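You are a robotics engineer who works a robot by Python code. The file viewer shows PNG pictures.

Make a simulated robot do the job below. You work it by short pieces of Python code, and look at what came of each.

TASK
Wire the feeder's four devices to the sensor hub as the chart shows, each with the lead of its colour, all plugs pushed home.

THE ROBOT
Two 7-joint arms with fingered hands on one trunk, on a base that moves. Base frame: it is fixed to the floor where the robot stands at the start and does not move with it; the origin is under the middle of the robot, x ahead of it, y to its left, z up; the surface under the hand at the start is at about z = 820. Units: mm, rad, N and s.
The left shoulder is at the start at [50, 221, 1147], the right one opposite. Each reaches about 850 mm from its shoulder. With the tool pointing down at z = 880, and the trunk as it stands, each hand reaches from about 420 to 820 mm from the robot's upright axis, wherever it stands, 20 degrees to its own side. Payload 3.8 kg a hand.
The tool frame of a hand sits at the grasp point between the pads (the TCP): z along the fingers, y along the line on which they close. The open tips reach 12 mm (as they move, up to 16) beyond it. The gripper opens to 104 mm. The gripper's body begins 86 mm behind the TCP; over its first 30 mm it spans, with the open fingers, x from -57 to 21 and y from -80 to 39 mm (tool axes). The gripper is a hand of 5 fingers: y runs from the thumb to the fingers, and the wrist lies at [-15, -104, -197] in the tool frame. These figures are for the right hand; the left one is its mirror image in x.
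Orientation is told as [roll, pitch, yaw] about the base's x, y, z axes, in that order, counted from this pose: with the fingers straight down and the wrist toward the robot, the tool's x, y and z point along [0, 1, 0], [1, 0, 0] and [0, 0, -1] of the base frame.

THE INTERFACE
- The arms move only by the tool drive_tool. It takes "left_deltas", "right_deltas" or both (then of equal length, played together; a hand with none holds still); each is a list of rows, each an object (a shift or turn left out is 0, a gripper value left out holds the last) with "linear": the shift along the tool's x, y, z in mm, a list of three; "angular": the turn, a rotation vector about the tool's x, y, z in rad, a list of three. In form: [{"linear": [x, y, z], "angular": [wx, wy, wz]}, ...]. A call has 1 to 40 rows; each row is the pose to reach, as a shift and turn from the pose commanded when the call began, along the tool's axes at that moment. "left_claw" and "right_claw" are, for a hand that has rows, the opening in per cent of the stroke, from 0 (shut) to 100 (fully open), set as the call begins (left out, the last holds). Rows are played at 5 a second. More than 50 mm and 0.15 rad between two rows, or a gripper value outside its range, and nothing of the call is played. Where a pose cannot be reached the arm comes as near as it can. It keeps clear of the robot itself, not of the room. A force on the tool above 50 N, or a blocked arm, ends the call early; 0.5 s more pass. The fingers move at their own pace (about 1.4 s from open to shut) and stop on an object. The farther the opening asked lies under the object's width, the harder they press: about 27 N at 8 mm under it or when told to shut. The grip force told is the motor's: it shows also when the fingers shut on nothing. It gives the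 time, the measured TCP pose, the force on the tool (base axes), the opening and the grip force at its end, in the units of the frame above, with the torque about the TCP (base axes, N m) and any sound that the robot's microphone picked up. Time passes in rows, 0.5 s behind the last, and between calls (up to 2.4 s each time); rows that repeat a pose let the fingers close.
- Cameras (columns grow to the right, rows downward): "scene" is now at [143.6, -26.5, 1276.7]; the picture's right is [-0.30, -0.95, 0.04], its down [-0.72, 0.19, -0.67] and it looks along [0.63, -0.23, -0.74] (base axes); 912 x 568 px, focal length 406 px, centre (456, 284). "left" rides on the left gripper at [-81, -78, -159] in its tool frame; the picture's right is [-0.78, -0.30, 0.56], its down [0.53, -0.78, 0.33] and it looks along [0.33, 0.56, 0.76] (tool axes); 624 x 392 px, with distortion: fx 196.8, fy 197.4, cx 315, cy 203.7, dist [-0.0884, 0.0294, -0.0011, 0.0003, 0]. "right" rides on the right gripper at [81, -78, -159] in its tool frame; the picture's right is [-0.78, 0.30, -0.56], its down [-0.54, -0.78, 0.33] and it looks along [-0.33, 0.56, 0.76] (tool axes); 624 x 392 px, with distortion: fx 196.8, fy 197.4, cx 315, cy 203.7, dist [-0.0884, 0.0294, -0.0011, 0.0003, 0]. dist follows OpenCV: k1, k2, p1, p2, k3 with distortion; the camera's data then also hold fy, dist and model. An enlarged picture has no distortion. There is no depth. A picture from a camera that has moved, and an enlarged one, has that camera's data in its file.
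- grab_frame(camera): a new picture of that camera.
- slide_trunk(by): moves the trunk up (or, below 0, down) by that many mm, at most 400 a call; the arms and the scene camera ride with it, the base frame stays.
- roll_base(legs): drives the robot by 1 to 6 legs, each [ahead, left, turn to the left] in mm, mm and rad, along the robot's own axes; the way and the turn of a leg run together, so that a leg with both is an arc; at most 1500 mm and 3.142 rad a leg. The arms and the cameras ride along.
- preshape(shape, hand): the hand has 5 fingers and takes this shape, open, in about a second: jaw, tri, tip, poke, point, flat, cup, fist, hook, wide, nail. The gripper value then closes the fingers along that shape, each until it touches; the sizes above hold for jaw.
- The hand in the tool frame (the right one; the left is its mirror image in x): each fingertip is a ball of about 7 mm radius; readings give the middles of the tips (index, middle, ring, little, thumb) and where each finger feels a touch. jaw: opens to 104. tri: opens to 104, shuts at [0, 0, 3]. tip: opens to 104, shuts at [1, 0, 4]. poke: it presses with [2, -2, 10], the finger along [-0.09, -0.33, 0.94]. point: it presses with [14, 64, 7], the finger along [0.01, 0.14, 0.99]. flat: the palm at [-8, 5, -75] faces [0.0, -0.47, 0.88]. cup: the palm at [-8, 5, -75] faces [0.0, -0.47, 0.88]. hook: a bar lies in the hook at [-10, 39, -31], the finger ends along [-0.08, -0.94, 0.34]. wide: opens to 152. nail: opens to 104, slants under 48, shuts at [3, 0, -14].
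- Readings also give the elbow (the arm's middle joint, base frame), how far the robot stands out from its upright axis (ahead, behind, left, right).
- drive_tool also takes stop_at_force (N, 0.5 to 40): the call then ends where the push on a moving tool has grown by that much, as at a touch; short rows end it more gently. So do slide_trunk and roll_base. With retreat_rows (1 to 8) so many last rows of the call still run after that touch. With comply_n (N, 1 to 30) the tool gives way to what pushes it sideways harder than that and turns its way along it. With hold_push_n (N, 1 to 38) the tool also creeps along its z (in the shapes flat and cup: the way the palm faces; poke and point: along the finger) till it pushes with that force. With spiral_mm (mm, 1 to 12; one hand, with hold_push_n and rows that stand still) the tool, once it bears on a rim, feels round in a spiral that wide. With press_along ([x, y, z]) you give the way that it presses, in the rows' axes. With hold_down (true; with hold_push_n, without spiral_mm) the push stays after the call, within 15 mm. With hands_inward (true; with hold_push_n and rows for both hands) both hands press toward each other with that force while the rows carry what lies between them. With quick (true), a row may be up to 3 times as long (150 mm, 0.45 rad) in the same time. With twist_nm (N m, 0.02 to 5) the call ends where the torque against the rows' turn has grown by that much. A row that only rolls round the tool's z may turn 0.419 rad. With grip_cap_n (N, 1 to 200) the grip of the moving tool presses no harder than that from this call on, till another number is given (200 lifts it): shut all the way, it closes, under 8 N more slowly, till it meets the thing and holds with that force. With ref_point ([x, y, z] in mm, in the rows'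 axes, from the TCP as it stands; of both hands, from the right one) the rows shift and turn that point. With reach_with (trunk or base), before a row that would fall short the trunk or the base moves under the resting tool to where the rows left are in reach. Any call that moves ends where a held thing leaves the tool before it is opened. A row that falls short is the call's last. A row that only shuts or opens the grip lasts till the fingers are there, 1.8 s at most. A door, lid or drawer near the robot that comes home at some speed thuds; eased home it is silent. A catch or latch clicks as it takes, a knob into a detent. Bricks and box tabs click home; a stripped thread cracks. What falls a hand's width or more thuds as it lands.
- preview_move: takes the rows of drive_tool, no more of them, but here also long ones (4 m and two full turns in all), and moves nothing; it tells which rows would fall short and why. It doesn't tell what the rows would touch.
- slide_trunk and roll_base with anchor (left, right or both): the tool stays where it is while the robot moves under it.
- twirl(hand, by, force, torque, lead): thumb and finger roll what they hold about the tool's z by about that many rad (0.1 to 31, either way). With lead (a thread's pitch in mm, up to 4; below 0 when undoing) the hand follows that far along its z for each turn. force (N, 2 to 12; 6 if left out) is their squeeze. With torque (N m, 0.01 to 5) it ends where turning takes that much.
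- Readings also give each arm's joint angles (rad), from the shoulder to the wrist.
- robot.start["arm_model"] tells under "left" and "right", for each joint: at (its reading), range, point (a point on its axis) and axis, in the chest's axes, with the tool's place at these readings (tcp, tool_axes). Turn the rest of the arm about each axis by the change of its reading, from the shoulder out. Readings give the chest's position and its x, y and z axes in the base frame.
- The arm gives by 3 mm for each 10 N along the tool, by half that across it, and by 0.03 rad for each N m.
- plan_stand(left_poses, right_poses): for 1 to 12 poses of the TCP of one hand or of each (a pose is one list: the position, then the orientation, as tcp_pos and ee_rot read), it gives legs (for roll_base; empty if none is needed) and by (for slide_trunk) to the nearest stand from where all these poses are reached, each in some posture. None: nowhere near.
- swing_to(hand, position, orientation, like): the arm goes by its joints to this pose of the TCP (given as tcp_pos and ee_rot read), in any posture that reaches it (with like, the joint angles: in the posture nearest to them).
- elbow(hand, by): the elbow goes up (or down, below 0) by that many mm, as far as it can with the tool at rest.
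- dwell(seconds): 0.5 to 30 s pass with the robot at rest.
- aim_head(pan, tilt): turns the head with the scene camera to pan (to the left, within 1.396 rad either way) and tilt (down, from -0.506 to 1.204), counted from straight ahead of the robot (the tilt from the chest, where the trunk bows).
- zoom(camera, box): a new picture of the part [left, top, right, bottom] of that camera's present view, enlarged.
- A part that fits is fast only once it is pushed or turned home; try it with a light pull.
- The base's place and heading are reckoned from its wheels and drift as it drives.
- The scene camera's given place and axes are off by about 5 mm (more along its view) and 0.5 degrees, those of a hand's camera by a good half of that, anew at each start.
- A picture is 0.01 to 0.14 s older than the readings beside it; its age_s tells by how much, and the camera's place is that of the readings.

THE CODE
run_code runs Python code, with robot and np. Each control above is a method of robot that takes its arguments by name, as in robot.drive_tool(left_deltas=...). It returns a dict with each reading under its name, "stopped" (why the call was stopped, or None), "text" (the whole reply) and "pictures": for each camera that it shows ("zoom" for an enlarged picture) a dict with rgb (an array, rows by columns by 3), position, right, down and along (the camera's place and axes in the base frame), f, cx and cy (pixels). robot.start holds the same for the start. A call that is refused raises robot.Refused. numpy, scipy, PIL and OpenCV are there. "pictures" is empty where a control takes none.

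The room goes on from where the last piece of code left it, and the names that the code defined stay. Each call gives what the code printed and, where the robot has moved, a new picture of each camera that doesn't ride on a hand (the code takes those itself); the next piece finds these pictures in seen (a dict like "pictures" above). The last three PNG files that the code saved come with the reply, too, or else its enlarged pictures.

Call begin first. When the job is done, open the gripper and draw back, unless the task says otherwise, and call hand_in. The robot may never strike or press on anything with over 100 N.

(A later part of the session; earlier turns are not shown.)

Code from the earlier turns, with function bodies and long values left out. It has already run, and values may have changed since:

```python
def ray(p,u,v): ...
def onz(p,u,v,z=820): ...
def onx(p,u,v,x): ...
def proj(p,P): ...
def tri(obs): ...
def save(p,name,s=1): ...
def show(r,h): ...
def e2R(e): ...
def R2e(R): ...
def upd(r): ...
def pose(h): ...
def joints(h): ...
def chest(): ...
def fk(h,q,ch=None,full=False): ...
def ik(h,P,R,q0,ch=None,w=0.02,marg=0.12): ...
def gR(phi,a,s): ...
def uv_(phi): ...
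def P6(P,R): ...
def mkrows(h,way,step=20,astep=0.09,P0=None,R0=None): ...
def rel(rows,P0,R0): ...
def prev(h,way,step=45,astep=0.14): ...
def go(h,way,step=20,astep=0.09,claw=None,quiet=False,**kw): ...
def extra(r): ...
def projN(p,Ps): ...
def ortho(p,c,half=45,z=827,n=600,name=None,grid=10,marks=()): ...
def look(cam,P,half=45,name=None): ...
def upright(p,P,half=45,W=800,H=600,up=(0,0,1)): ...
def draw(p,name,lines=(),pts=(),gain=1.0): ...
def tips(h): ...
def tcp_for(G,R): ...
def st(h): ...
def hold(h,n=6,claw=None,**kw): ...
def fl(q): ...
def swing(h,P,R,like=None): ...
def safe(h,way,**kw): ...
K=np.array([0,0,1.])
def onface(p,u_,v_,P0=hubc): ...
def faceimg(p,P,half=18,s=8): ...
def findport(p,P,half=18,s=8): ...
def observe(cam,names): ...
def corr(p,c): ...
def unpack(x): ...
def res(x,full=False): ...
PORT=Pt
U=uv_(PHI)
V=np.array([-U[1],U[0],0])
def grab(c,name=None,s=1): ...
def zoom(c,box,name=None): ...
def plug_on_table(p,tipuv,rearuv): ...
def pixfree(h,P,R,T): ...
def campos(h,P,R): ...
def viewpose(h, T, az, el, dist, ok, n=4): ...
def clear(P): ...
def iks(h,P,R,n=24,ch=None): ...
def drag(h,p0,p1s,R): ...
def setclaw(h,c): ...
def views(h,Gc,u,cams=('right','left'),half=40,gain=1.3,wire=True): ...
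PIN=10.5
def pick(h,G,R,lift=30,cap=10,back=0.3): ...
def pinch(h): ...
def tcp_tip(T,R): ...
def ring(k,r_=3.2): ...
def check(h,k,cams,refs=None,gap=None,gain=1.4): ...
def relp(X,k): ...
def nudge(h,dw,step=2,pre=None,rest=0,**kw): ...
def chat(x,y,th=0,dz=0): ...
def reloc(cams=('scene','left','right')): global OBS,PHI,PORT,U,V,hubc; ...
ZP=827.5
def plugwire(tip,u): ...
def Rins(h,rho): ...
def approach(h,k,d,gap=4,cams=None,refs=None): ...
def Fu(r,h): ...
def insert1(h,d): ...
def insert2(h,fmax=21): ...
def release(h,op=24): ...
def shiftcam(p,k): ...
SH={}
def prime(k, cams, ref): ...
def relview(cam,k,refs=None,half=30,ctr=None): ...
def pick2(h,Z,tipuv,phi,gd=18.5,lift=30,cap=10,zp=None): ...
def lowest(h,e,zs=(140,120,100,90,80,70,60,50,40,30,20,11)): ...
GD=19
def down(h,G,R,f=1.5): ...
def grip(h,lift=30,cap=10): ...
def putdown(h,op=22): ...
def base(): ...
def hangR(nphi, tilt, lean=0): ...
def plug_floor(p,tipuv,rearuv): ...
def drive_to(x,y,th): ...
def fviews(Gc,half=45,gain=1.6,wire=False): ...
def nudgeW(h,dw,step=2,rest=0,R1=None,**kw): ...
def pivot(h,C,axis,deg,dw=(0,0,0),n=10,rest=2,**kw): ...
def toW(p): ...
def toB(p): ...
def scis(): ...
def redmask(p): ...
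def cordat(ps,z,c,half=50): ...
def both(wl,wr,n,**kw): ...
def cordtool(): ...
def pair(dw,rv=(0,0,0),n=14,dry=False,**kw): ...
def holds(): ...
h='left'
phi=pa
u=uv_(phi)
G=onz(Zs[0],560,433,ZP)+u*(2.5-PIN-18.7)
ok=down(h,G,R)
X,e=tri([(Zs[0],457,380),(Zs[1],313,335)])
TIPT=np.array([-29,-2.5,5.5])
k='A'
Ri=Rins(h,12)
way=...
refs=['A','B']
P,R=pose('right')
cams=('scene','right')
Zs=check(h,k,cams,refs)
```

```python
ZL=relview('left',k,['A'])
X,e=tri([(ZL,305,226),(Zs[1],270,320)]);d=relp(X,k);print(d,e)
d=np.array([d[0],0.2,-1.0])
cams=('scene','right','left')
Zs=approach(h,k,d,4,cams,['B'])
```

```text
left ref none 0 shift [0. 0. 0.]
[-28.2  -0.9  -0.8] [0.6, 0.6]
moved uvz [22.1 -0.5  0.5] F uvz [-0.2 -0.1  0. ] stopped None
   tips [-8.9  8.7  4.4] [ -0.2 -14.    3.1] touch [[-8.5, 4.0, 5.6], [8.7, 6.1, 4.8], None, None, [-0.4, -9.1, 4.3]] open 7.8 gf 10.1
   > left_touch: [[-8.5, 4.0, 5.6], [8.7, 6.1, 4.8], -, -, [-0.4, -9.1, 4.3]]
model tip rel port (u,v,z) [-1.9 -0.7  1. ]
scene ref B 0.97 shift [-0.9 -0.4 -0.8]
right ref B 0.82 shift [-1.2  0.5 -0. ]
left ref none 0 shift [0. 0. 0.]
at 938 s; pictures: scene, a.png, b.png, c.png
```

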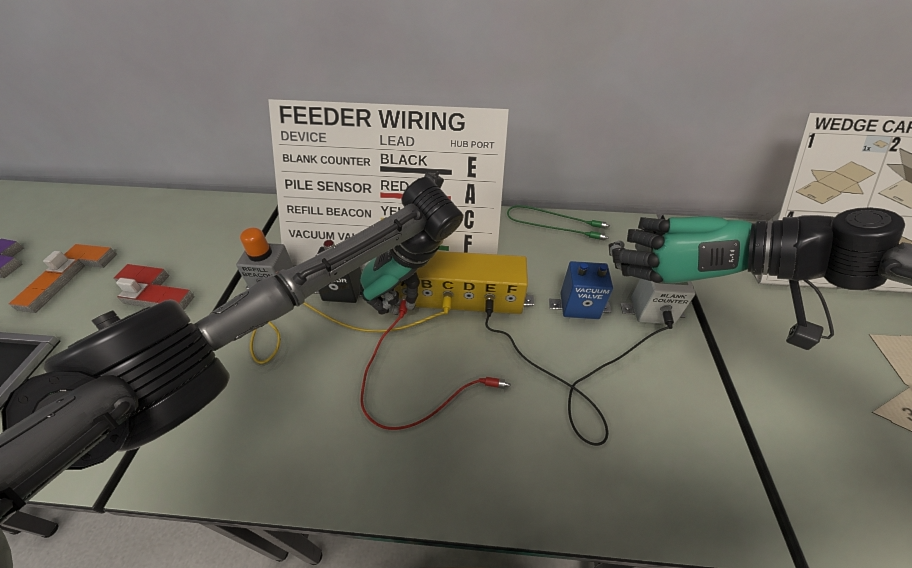

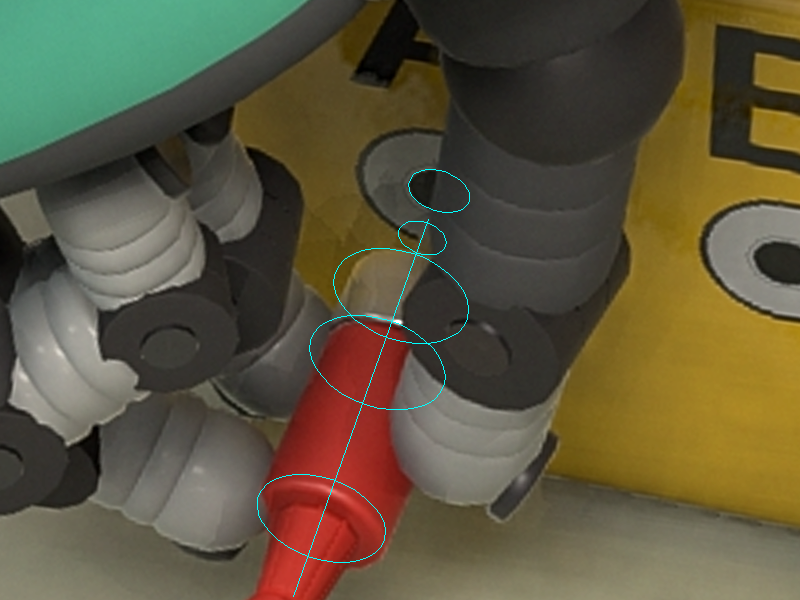

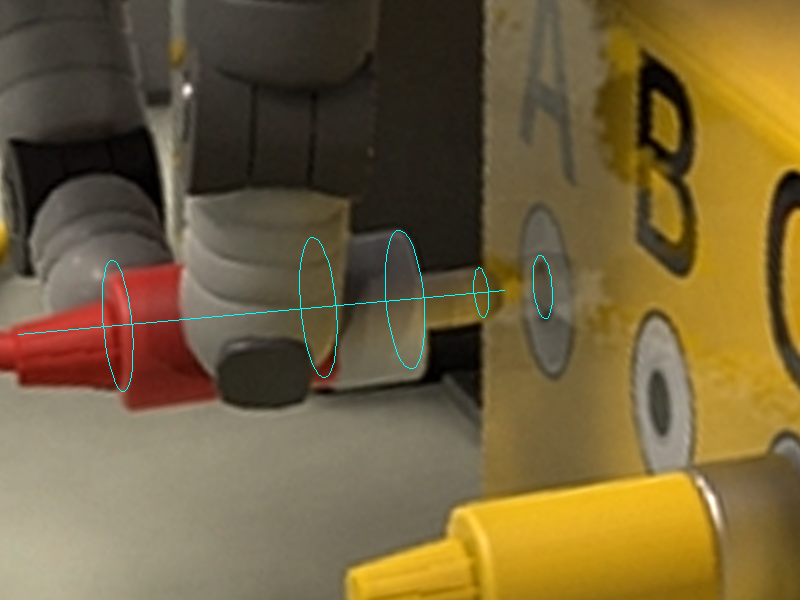

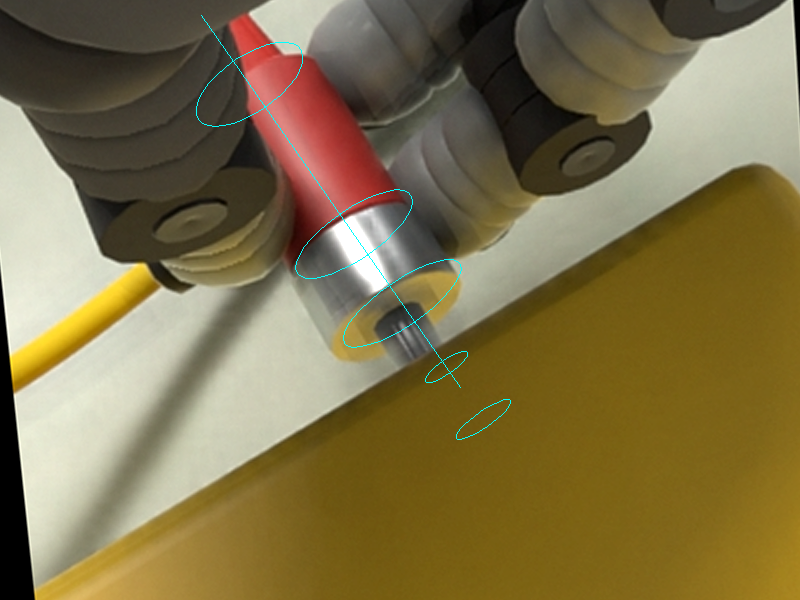

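```python
dep=insert1(h,np.array([-6.7,-0.3,-0.4]))
if dep>3.5:
    heard=insert2(h)
Zs=check(h,k,('scene','right'),['B'],gap=-10.5)
```

```text
moved uvz [10.4  1.5 -0.8] F uvz [-5.3  2.2 -0.4] stopped None
   tips [-8.7  9.8  4.1] [  1.  -12.9   2.7] touch [[-8.8, 5.0, 4.9], [9.8, 4.9, 4.4], None, None, [0.2, -7.8, 3.8]] open 9.0 gf 9.7
   > left_touch: [[-8.8, 5.0, 4.9], [9.8, 4.9, 4.4], -, -, [0.2, -7.8, 3.8]]
depth 6.2
moved uvz [1.7 0.3 0.4] F uvz [-10.5   1.8  -0.4] stopped None
   tips [-8.5  9.9  3.5] [  0.4 -12.7   2.1] touch [[-8.4, 4.4, 5.6], [8.6, 5.5, 4.8], None, None, [1.5, -8.9, 4.7]] open 7.6 gf 15.4
   > left_touch: [[-8.4, 4.4, 5.6], [8.6, 5.5, 4.8], -, -, [1.5, -8.9, 4.7]]
moved uvz [ 4.  -0.7  0.6] F uvz [-10.9   1.6   1.3] stopped None
   tips [-7.2 10.7  3.8] [  0.4 -12.7   2.1] touch [[-7.3, 5.5, 4.9], [7.6, 5.6, 5.1], None, None, [0.6, -8.4, 4.1]] open 6.8 gf 18.8
   > left_touch: [[-7.3, 5.5, 4.9], [7.6, 5.6, 5.1], -, -, [0.6, -8.4, 4.1]]
moved uvz [ 0.5  0.7 -0.4] F uvz [-16.3   1.4   1.9] stopped None
   tips [-7.7  9.   3.9] [  1.  -12.4   2.7] touch [[-8.0, 5.3, 3.2], [7.7, 5.0, 4.6], None, None, [2.4, -7.8, 4.2]] open 6.8 gf 20.0
   SOUND heard snap
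   > left_touch: [[-8.0, 5.3, 3.2], [7.7, 5.0, 4.6], -, -, [2.4, -7.8, 4.2]]
   > heard: snap
heard True
model tip rel port (u,v,z) [14.6  1.3  0.6]
scene ref B 0.97 shift [-0.9 -0.3 -0.8]
right ref B 0.83 shift [-2.5  1.1 -0. ]
at 951 s; pictures: scene, a.png, b.png
```

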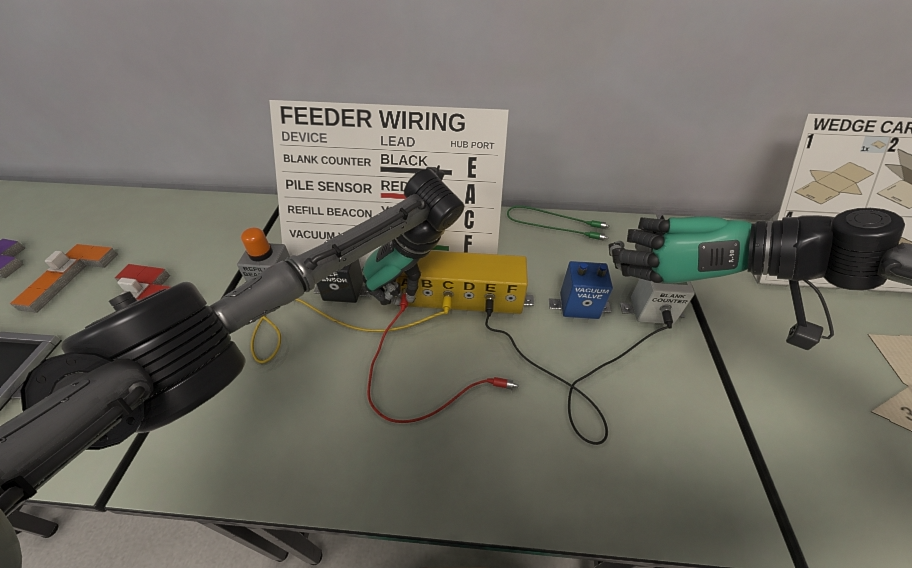

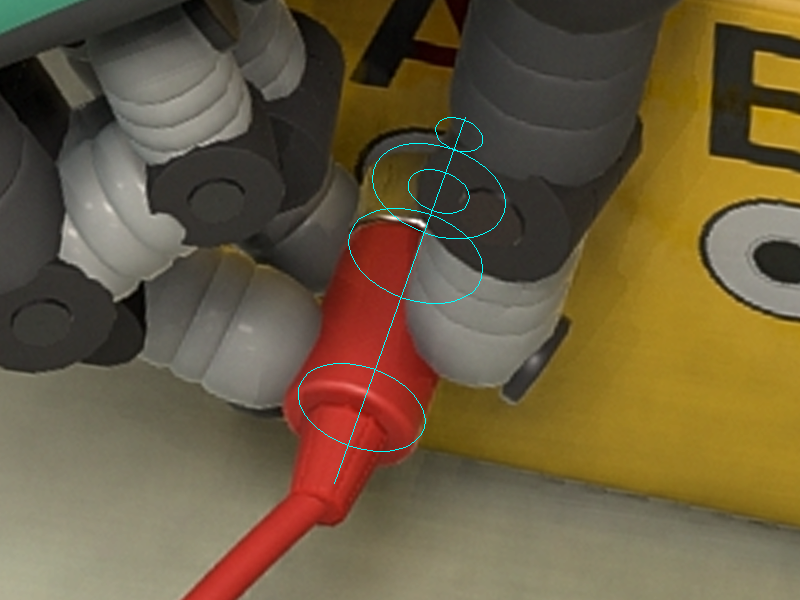

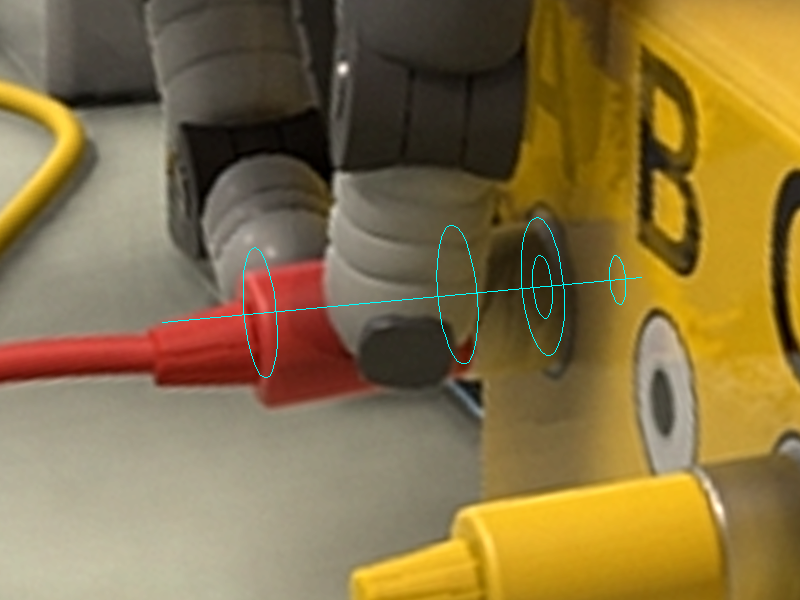

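```python
release(h,24)
P,R=pose(h)
safe(h,[(P+[-40,0,20],R),(np.array([560,-230,930.]),gR(-60,0,-1))],step=15,astep=0.1)
Z=relview('right','A',['B']);draw(Z,'a.png',plugwire(PORT['A']+U*10.5,U),(),1.4)
p=look('scene',[540,-320,827],70,'b.png')
```

```text
pull 5.0 F -6.8 None
  pull 3.5 F 1.7 None
   tips [-8.5 20.7  4.2] [  0.1 -20.6   3.3] touch None open 24.4 gf 0.1
left tcp [ 667.  -156.8  914. ] rot [-0.2 11.8 85.5] F [ 0.8  0.4 -0.4] M [0.01, -0.01, 0.01] open 24.4 gf 0.0 stopped None
left tcp [ 560.9 -229.8  930.2] rot [-0.1  0.1 29.8] F [ 0.2 -0.8  0.4] M [0.01, -0.03, 0.02] open 24.4 gf 0.0 stopped None
   q [1.31, 0.42, -1.69, 1.93, 0.66, -1.76, 2.06] elbow [431.0, 55.6, 1178.3]
right ref B 0.83 shift [-0.1 -0.  -0.1]
at 962 s; pictures: scene, a.png, b.png
```

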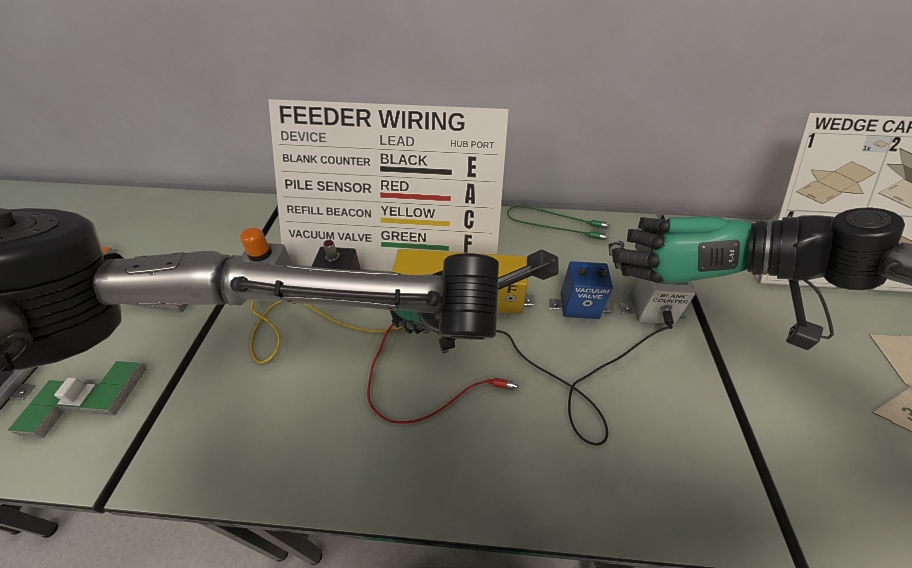

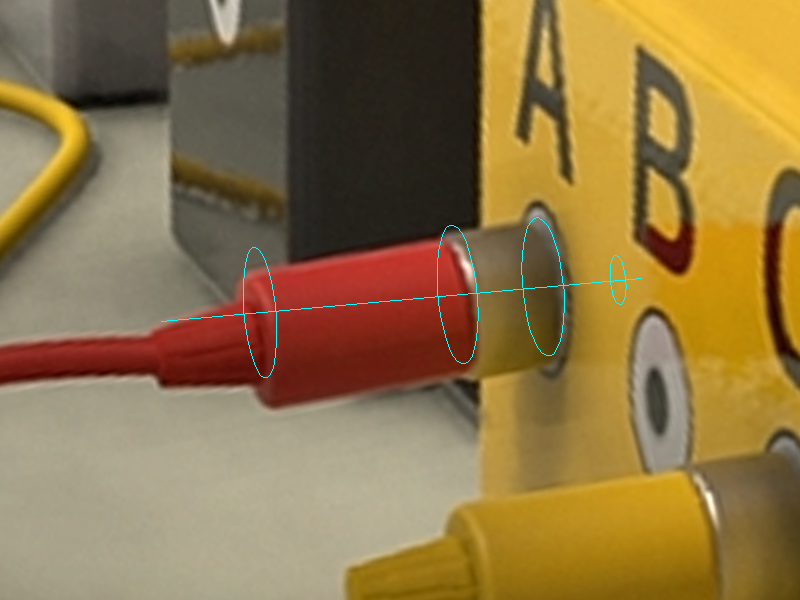

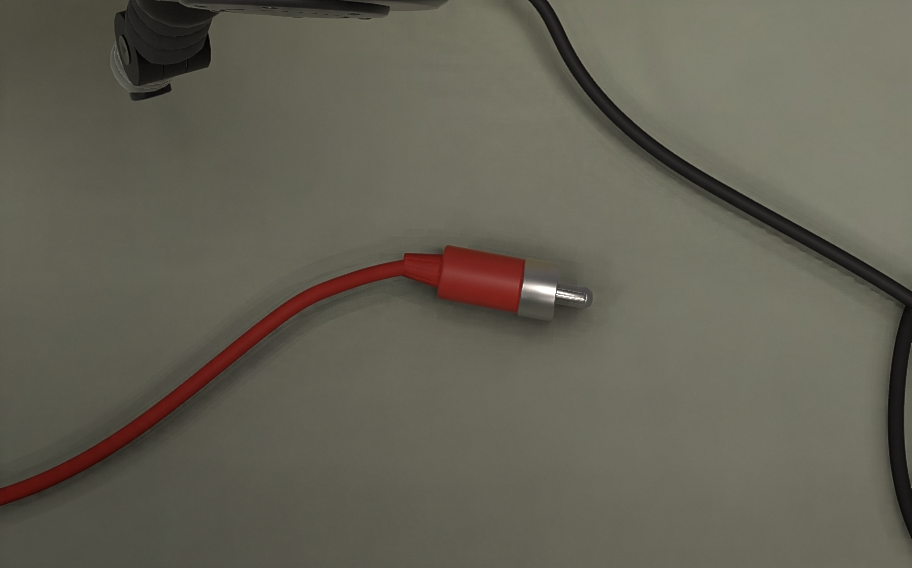

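```python
FREE=['B','D','F','pile','valve']
tp,u,phi=plug_on_table(p,(584,297),(405,265))
G=tp-u*(PIN+GD);R=gR(phi,0,-1)
safe(h,[(tcp_for(G,R)+K*70,R),(tcp_for(G,R)+K*20,R)],step=15)
hold(h,3)
Zs=views(h,G,u,cams=('left','scene'))
```

```text
tipball [ 536.2 -351.9  827.5] len 46.4 phi -101.0
left tcp [ 542.6 -326.6  849.4] rot [  0.    0.3 -10.8] F [0.2 0.  0.6] M [0.01, -0.04, 0.0] open 24.4 gf 0.2 stopped None
   q [1.27, 0.29, -1.89, 1.79, 0.47, -1.24, 1.66] elbow [432.4, 17.5, 1157.6]
at 966 s; pictures: scene, a.png, b.png
```

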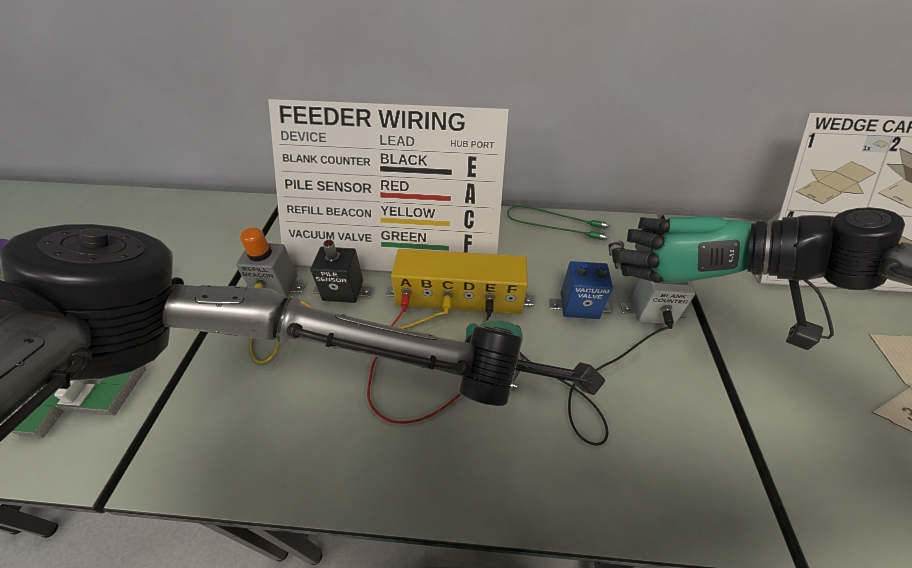

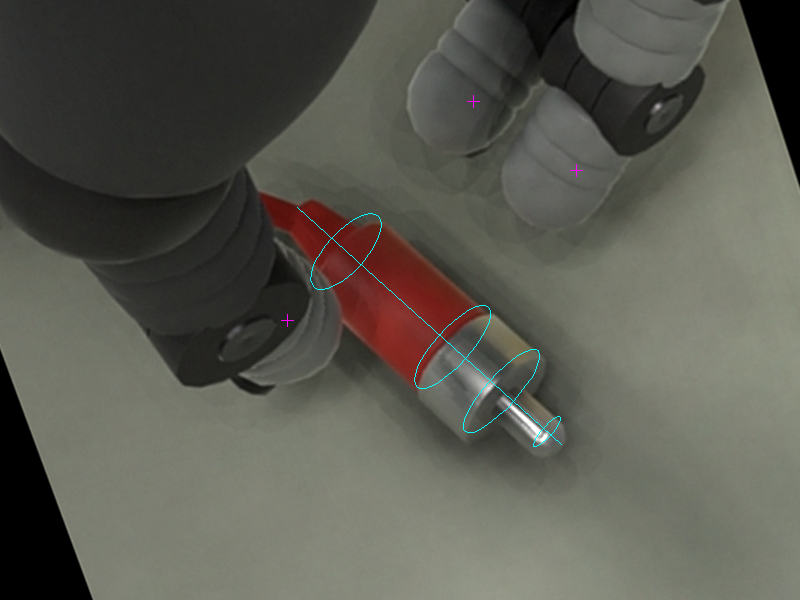

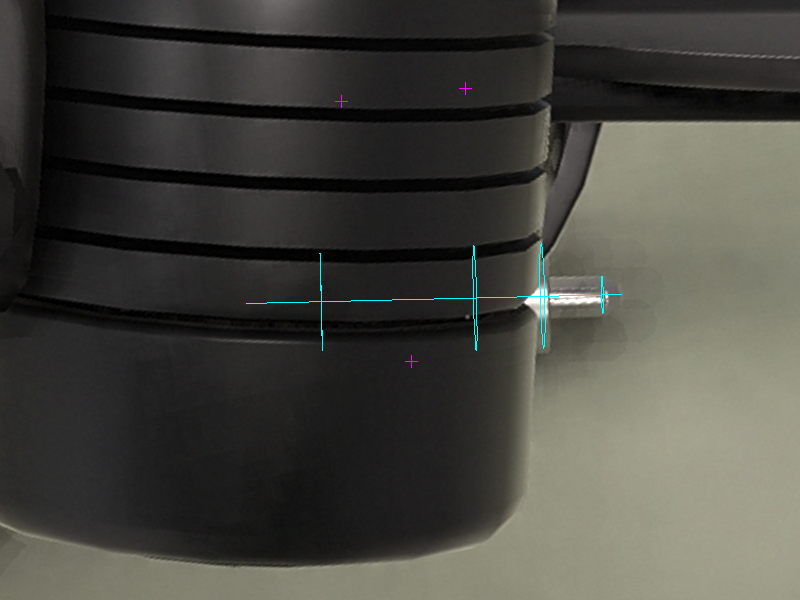

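```python
G=onz(Zs[0],545,437,ZP)+u*(2.5-PIN-18.7);R=gR(phi,0,-1)
ok=down(h,G,R);print(ok)
if ok:
    grip(h,40,10)
    safe(h,[(np.array([535,-230,895.]),gR(-80,0,-1)),(np.array([545,-70,895.]),gR(-30,0,-1))],step=12,astep=0.08);st(h)
    safe('right',[(np.array([640,-380,1015.]),gR(20,60,-1))],step=20)
    k='pile';cams=('scene','right')
    prime(k,('right','scene','left'),'B')
    save(look('right',PORT[k],50),'a.png');save(look('scene',PORT[k],50),'b.png')
```

```text
G [ 540.5 -325.9  827.5] delta [ -1.9   0.6 -18.8]
left tcp [ 540.9 -325.   831.9] rot [  0.1  -0.2 -11.1] F [0.5 0.1 0.9] M [0.0, 0.02, -0.01] open 26.3 gf 0.0 stopped stopped in row 15 (left hand): the force on the tool changed by as much as was asked; the commanded pose now lies on the row's line, as far along as the tool got
   tips [-8.8 18.7  3.3] [  0.1 -20.6   3.3] touch [None, None, None, None, [-3.5, -24.4, 11.6]] open 26.3 gf 0.0
   off [0.4 0.9 1.2]
True
   tips [-8.  12.2  4.2] [  0.4 -12.1   3.2] touch [[-9.3, 6.7, 3.5], [8.1, 5.4, 5.4], None, None, [-0.4, -8.0, 3.8]] open 8.4 gf 9.6
   tips [-8.  12.2  4.2] [  0.4 -12.4   3.2] touch [[-8.8, 6.9, 3.5], [8.4, 6.6, 5.1], None, None, [0.2, -6.1, 4.0]] open 8.7 gf 9.7
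None None
left tcp [545.6 -70.3 893.6] rot [-0.1  0.  60.2] F [-0.7 -0.2  0.3] M [-0.01, 0.01, -0.01] open 6.8 gf 10.1 stopped None
   q [1.19, 0.78, -1.66, 2.03, 0.67, -1.83, 2.35] elbow [370.1, 147.3, 1172.5]
   tips [-8.1 10.9  3.3] [  0.4 -12.4   3.2] touch [[-10.1, 6.3, 5.2], [7.9, 6.1, 6.0], None, None, [-0.3, -8.4, 3.7]] open 6.8 gf 10.1
right tcp [ 640.8 -380.8 1015.3] rot [-60.    0.2 109.8] F [-0.3 -0.5 -1. ] M [0.0, 0.0, 0.0] open 20.4 gf 0.1 stopped None
   q [1.47, 1.21, -1.82, 2.0, -0.63, 0.23, 0.66] elbow [292.3, -744.2, 1237.9]
prime right [-2.3  0.4 -1.8] 0.88 ref [-1.9  0.3 -1.7] 0.93
prime scene [ 3.2 -6.1  0.3] 0.45 ref [-0.9 -0.2 -0.8] 0.97
prime left [-0.6 -1.7 -1.6] 0.93 ref [-1.4 -1.9 -0.6] 0.96
at 981 s; pictures: scene, a.png, b.png
```

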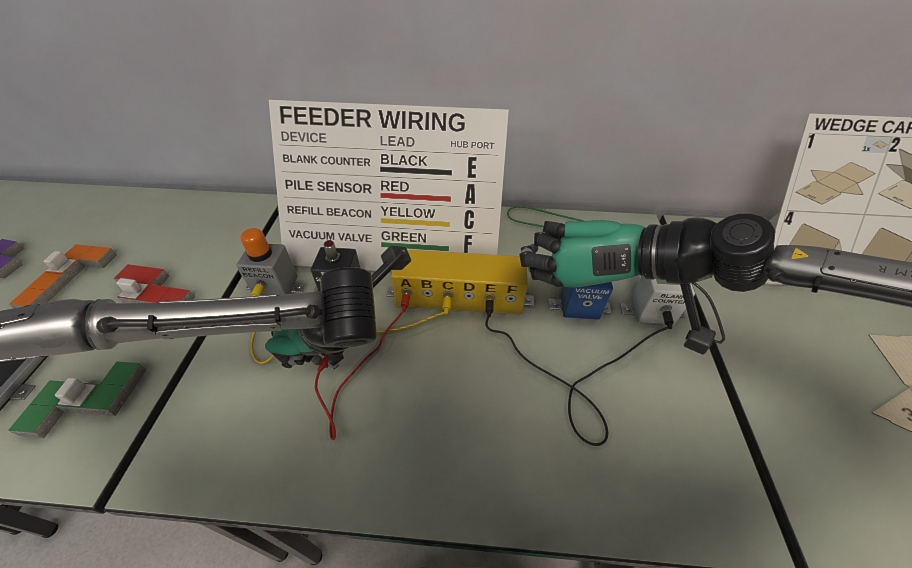

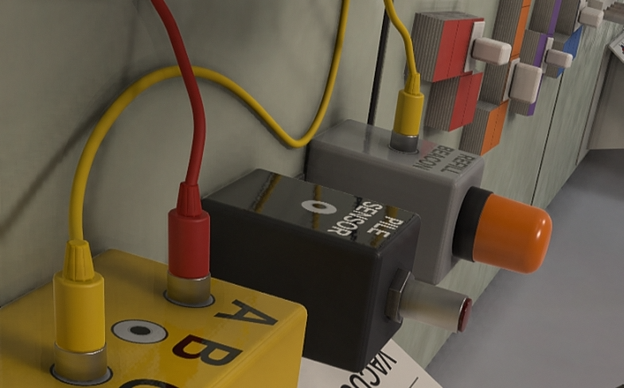

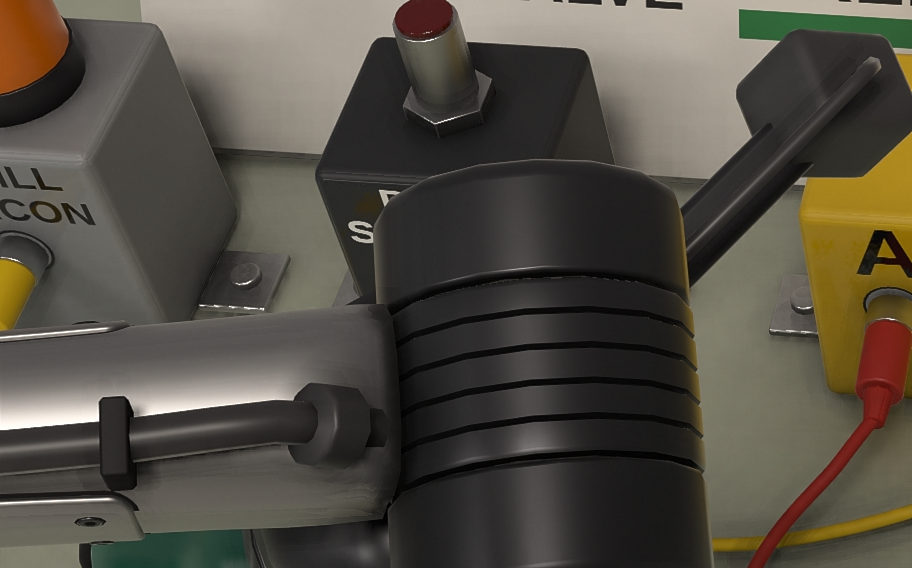

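```python
SH.pop(('scene','pile'),None)
TIPT=np.array([-27.5,-1.5,6.5]);Ri=Rins(h,8)
safe(h,[(tcp_tip(PORT[k]-U*50+K*8,Ri),Ri),(tcp_tip(PORT[k]-U*20,Ri),Ri)],step=10,astep=0.08);hold(h,3);st(h)
cams=('scene','right','left')
Zs=check(h,k,cams,['pile','B'])
```

```text
left tcp [657.4 -34.5 870.8] rot [-0.1  8.2 85.5] F [-0.1 -0.2  0.2] M [0.01, 0.04, 0.0] open 7.9 gf 10.8 stopped None
   q [1.18, 0.61, -1.49, 1.42, 0.88, -1.7, 2.33] elbow [400.2, 104.8, 1159.4]
   tips [-8.1 10.9  3.3] [  0.4 -12.4   3.2] touch [[-9.6, 7.2, 5.5], [8.0, 5.9, 4.6], None, None, [-0.2, -7.6, 3.9]] open 7.9 gf 10.2
model tip rel port (u,v,z) [-20.3   1.7   0.5]
scene ref B 0.97 shift [-0.9 -0.4 -0.8]
right ref B 0.94 shift [-2.1  0.5 -1.5]
left ref none 0 shift [-0.6 -1.7 -1.6]
at 985 s; pictures: scene, a.png, b.png, c.png
```

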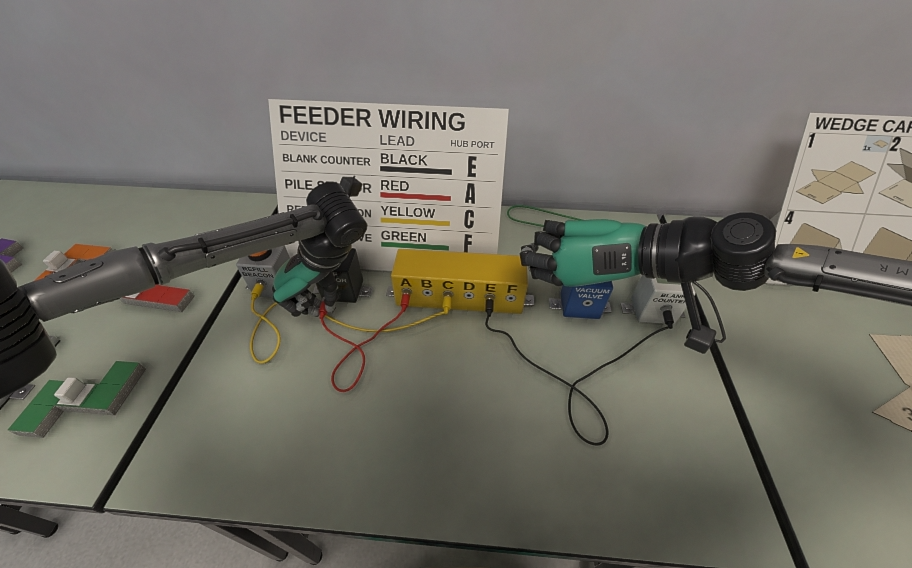

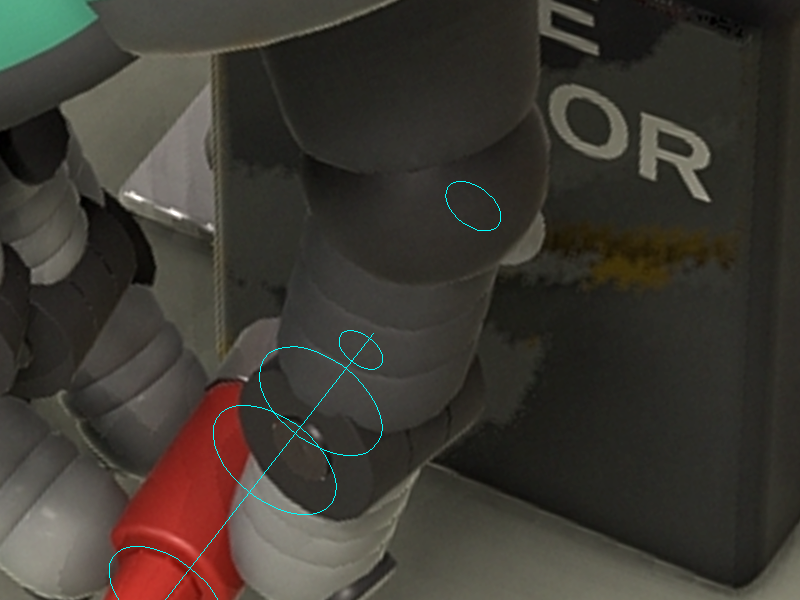

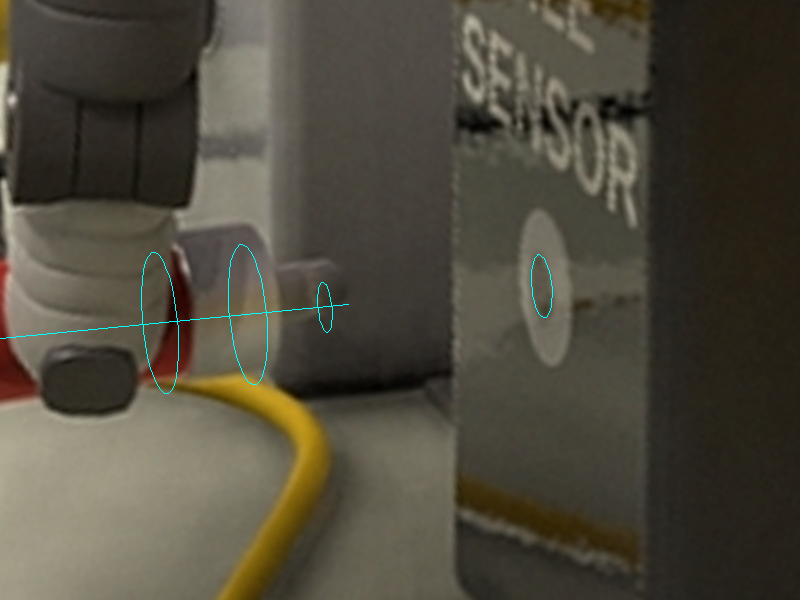

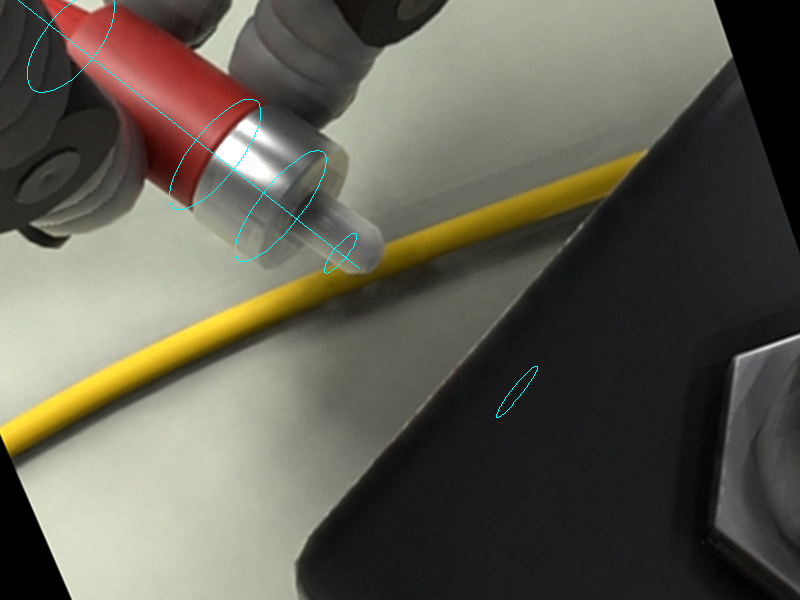

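```python
X,e=tri([(Zs[2],358,248),(Zs[1],322,285)]);d=relp(X,k);print(d,e)
X2,e=tri([(Zs[0],176,568),(Zs[2],88,38)]);print('rear',relp(X2,k),e)
Zs=approach(h,k,d,4,cams,['B'])
```

```text
[-22.1   1.4   1.6] [0.7, 0.7]
rear [-58.2   0.5   2.1] [0.3, 0.3]
moved uvz [15.4 -3.2 -2.3] F uvz [ 0.3  0.2 -0.3] stopped None
   tips [-8.1 10.9  3.3] [  0.4 -12.4   3.2] touch [[-9.9, 7.4, 4.9], [7.1, 6.1, 5.0], None, None, [0.2, -7.6, 4.5]] open 7.9 gf 9.9
   > left_touch: [[-9.9, 7.4, 4.9], [7.1, 6.1, 5.0], -, -, [0.2, -7.6, 4.5]]
model tip rel port (u,v,z) [-5.  -1.5 -1.7]
scene ref B 0.97 shift [-0.9 -0.3 -0.8]
right ref B 0.94 shift [-2.1  0.5 -1.4]
left ref none 0 shift [-0.6 -1.7 -1.6]
at 987 s; pictures: scene, a.png, b.png, c.png
```

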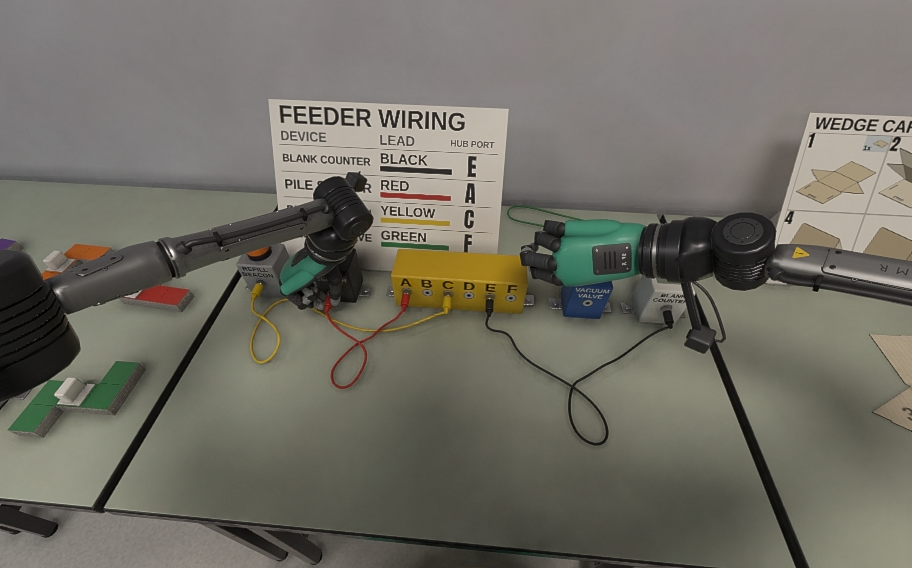

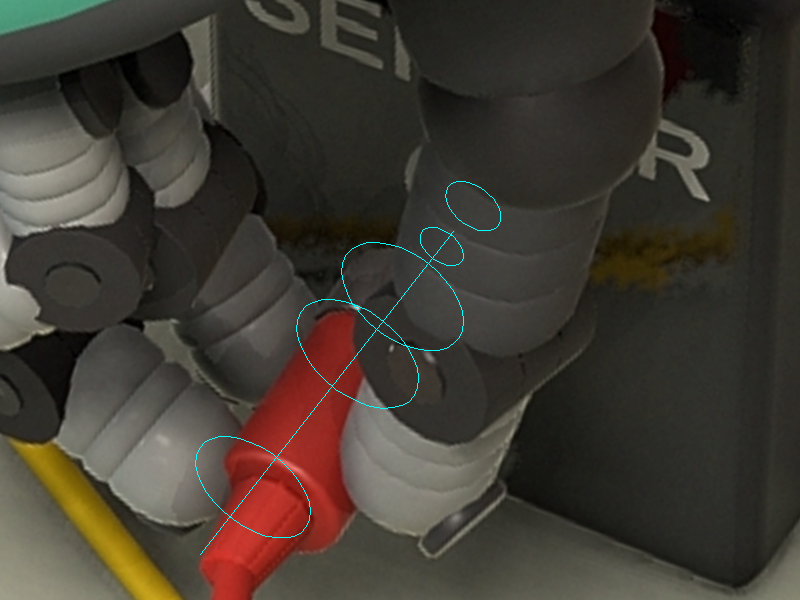

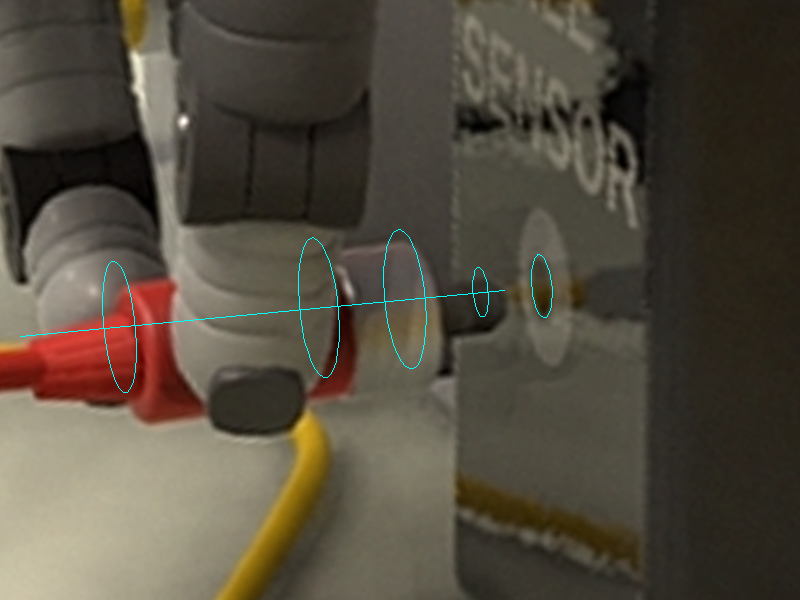

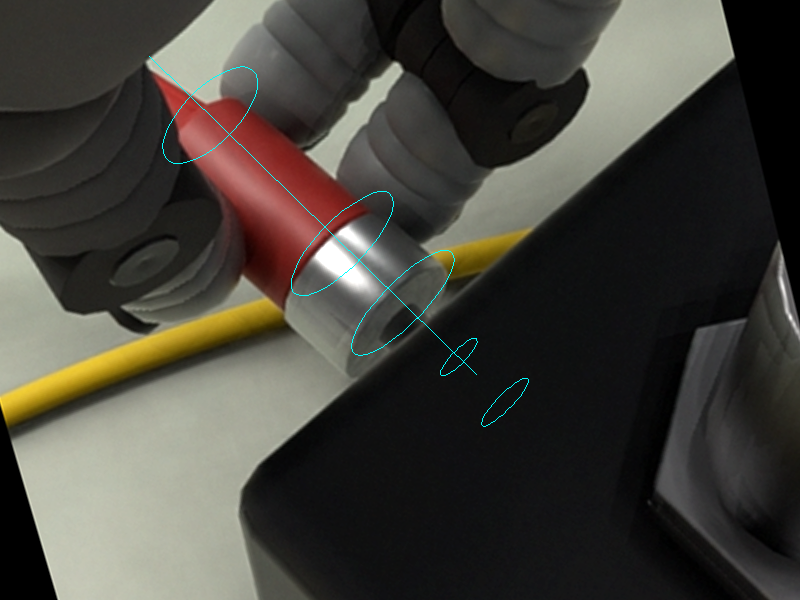

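```python
X,e=tri([(Zs[0],416,298),(Zs[1],412,314),(Zs[2],400,322)]);dc=relp(X,k);print('collar front',dc,e)
X2,e=tri([(Zs[0],287,503),(Zs[1],140,352)]);dr=relp(X2,k);print('rear',dr,e)
d=dc+(dc-dr)/np.linalg.norm(dc-dr)*8;print(d)
nudge(h,-V*d[1]-K*d[2]+U*0.5,step=1,rest=3)
Zs=check(h,k,cams,['B'],gap=3.5)
```

```text
collar front [-13.7  -1.1  -1. ] [0.5, 0.4, 0.2]
rear [-42.7  -3.1  -1.8] [0.0, 0.0]
[-5.7 -0.5 -0.8]
moved uvz [0.4 2.3 0.1] F uvz [-0.4  0.1 -0.3] stopped None
   tips [-8.1 10.9  3.3] [  0.4 -12.4   3.2] touch [[-9.8, 6.6, 5.3], [7.9, 6.1, 4.8], None, None, [0.0, -8.1, 3.7]] open 7.9 gf 10.2
   > left_touch: [[-9.8, 6.6, 5.3], [7.9, 6.1, 4.8], -, -, [0.0, -8.1, 3.7]]
model tip rel port (u,v,z) [-4.5  0.9 -1.7]
scene ref B 0.97 shift [-0.9 -0.3 -0.8]
right ref B 0.94 shift [-2.2  0.5 -1.5]
left ref none 0 shift [-0.6 -1.7 -1.6]
at 988 s; pictures: scene, a.png, b.png, c.png
```

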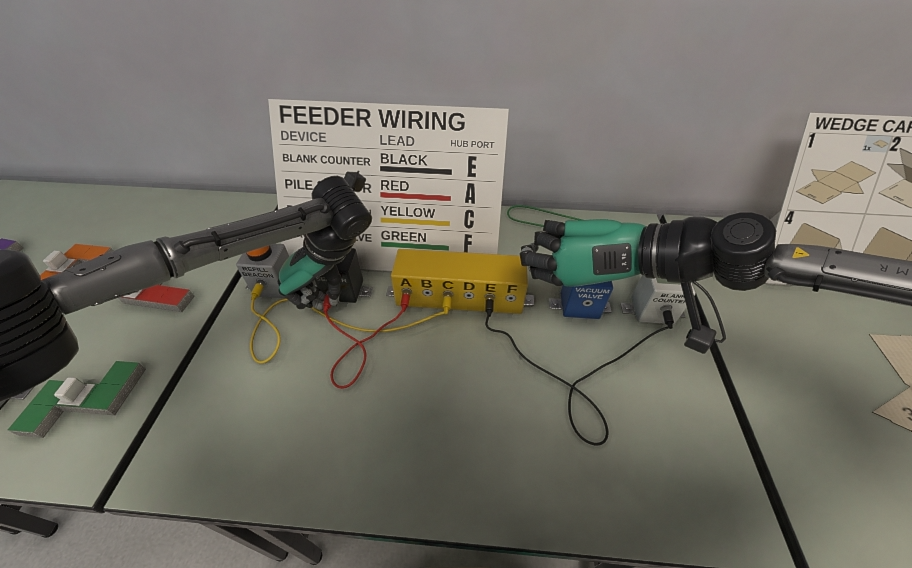

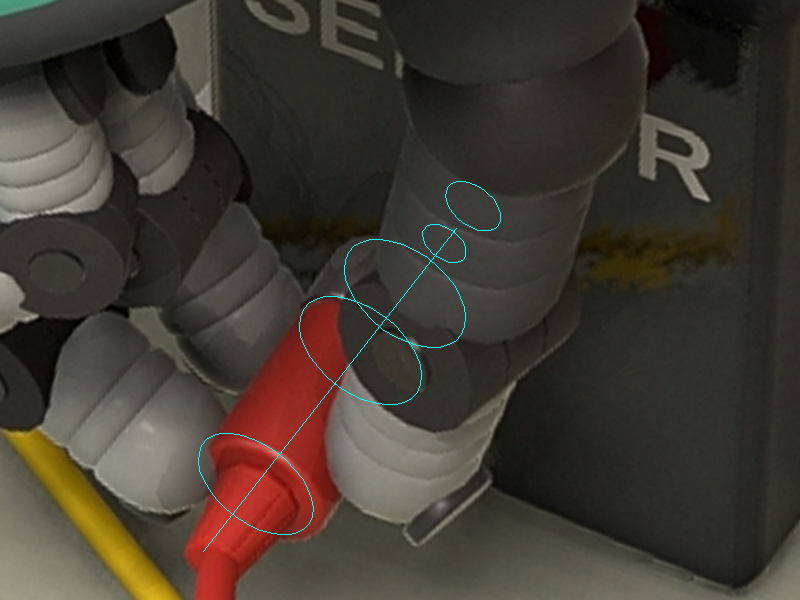

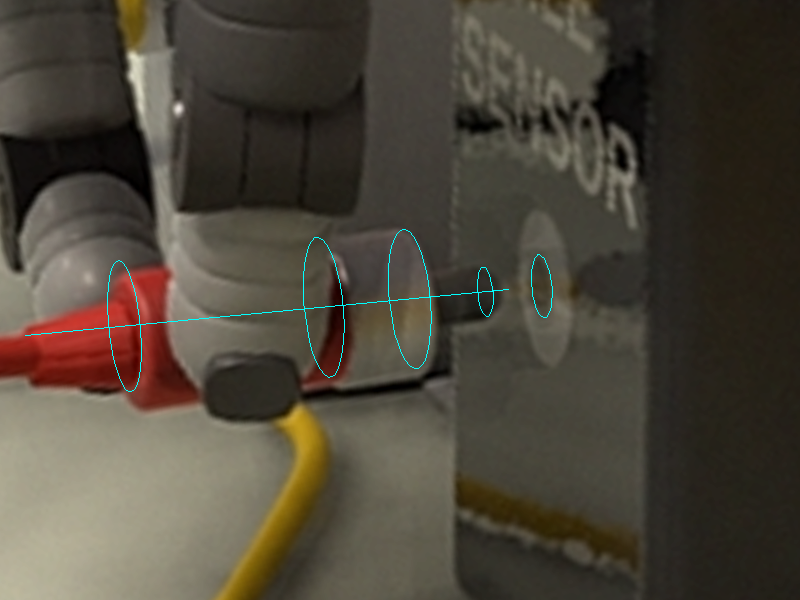

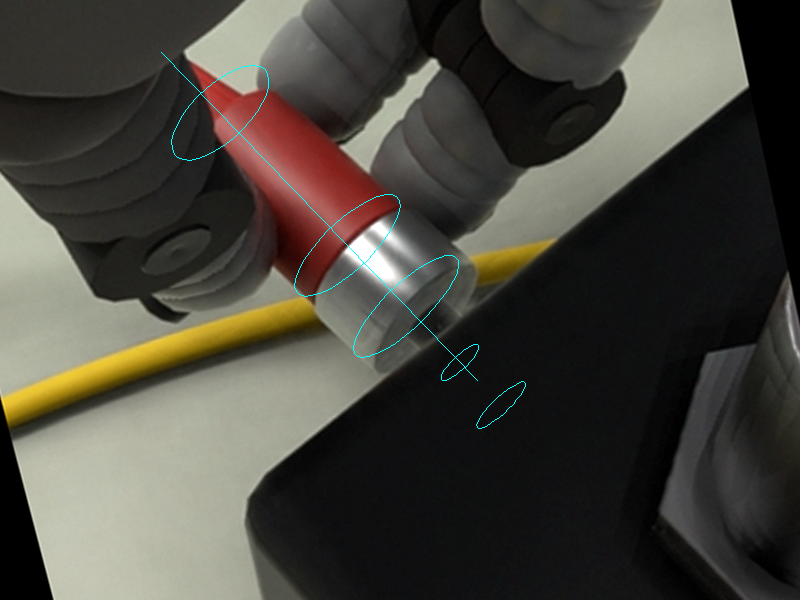

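```python
dep=insert1(h,np.array([-6.3,0.7,-0.4]))
if dep>3.5:
    heard=insert2(h)
Zs=check(h,k,('scene','right'),['B'],gap=-10.5)
```

```text
moved uvz [ 9.8 -0.5  0.8] F uvz [-6.   0.8 -0.3] stopped None
   tips [-8.1 10.9  3.3] [  0.2 -13.2   3. ] touch [[-9.8, 5.7, 3.8], [8.4, 6.5, 4.7], None, None, [1.0, -7.6, 4.0]] open 7.8 gf 10.0
   > left_touch: [[-9.8, 5.7, 3.8], [8.4, 6.5, 4.7], -, -, [1.0, -7.6, 4.0]]
depth 6.0
moved uvz [ 2.  -0.7  0.4] F uvz [-11.5   0.6   0.1] stopped None
   tips [-8.7 10.9  2.9] [  0.2 -13.2   3. ] touch [[-9.7, 5.8, 3.5], [8.7, 5.8, 4.4], None, None, [1.1, -8.6, 3.9]] open 7.9 gf 15.3
   > left_touch: [[-9.7, 5.8, 3.5], [8.7, 5.8, 4.4], -, -, [1.1, -8.6, 3.9]]
moved uvz [ 2.7 -0.7  1.2] F uvz [-10.3   0.1   0.7] stopped None
   tips [-7.1 11.3  3.2] [  0.2 -13.2   3. ] touch [[-8.8, 5.5, 4.7], [8.6, 5.1, 5.0], None, None, [0.6, -7.7, 4.2]] open 7.5 gf 19.3
   SOUND heard snap
   > left_touch: [[-8.8, 5.5, 4.7], [8.6, 5.1, 5.0], -, -, [0.6, -7.7, 4.2]]
   > heard: snap
moved uvz [ 0.8  1.  -0.6] F uvz [-14.2   0.6   2. ] stopped None
   tips [-7.1 11.3  3.2] [  2.3 -11.7   2.7] touch [[-9.0, 7.0, 3.7], [9.2, 5.7, 4.8], None, None, [1.8, -8.2, 3.5]] open 7.0 gf 20.1
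   > left_touch: [[-9.0, 7.0, 3.7], [9.2, 5.7, 4.8], -, -, [1.8, -8.2, 3.5]]
heard True
model tip rel port (u,v,z) [10.6  0.1  0. ]
scene ref B 0.97 shift [-0.9 -0.5 -0.8]
right ref B 0.94 shift [-1.2  0.3 -0.6]
at 998 s; pictures: scene, a.png, b.png
```

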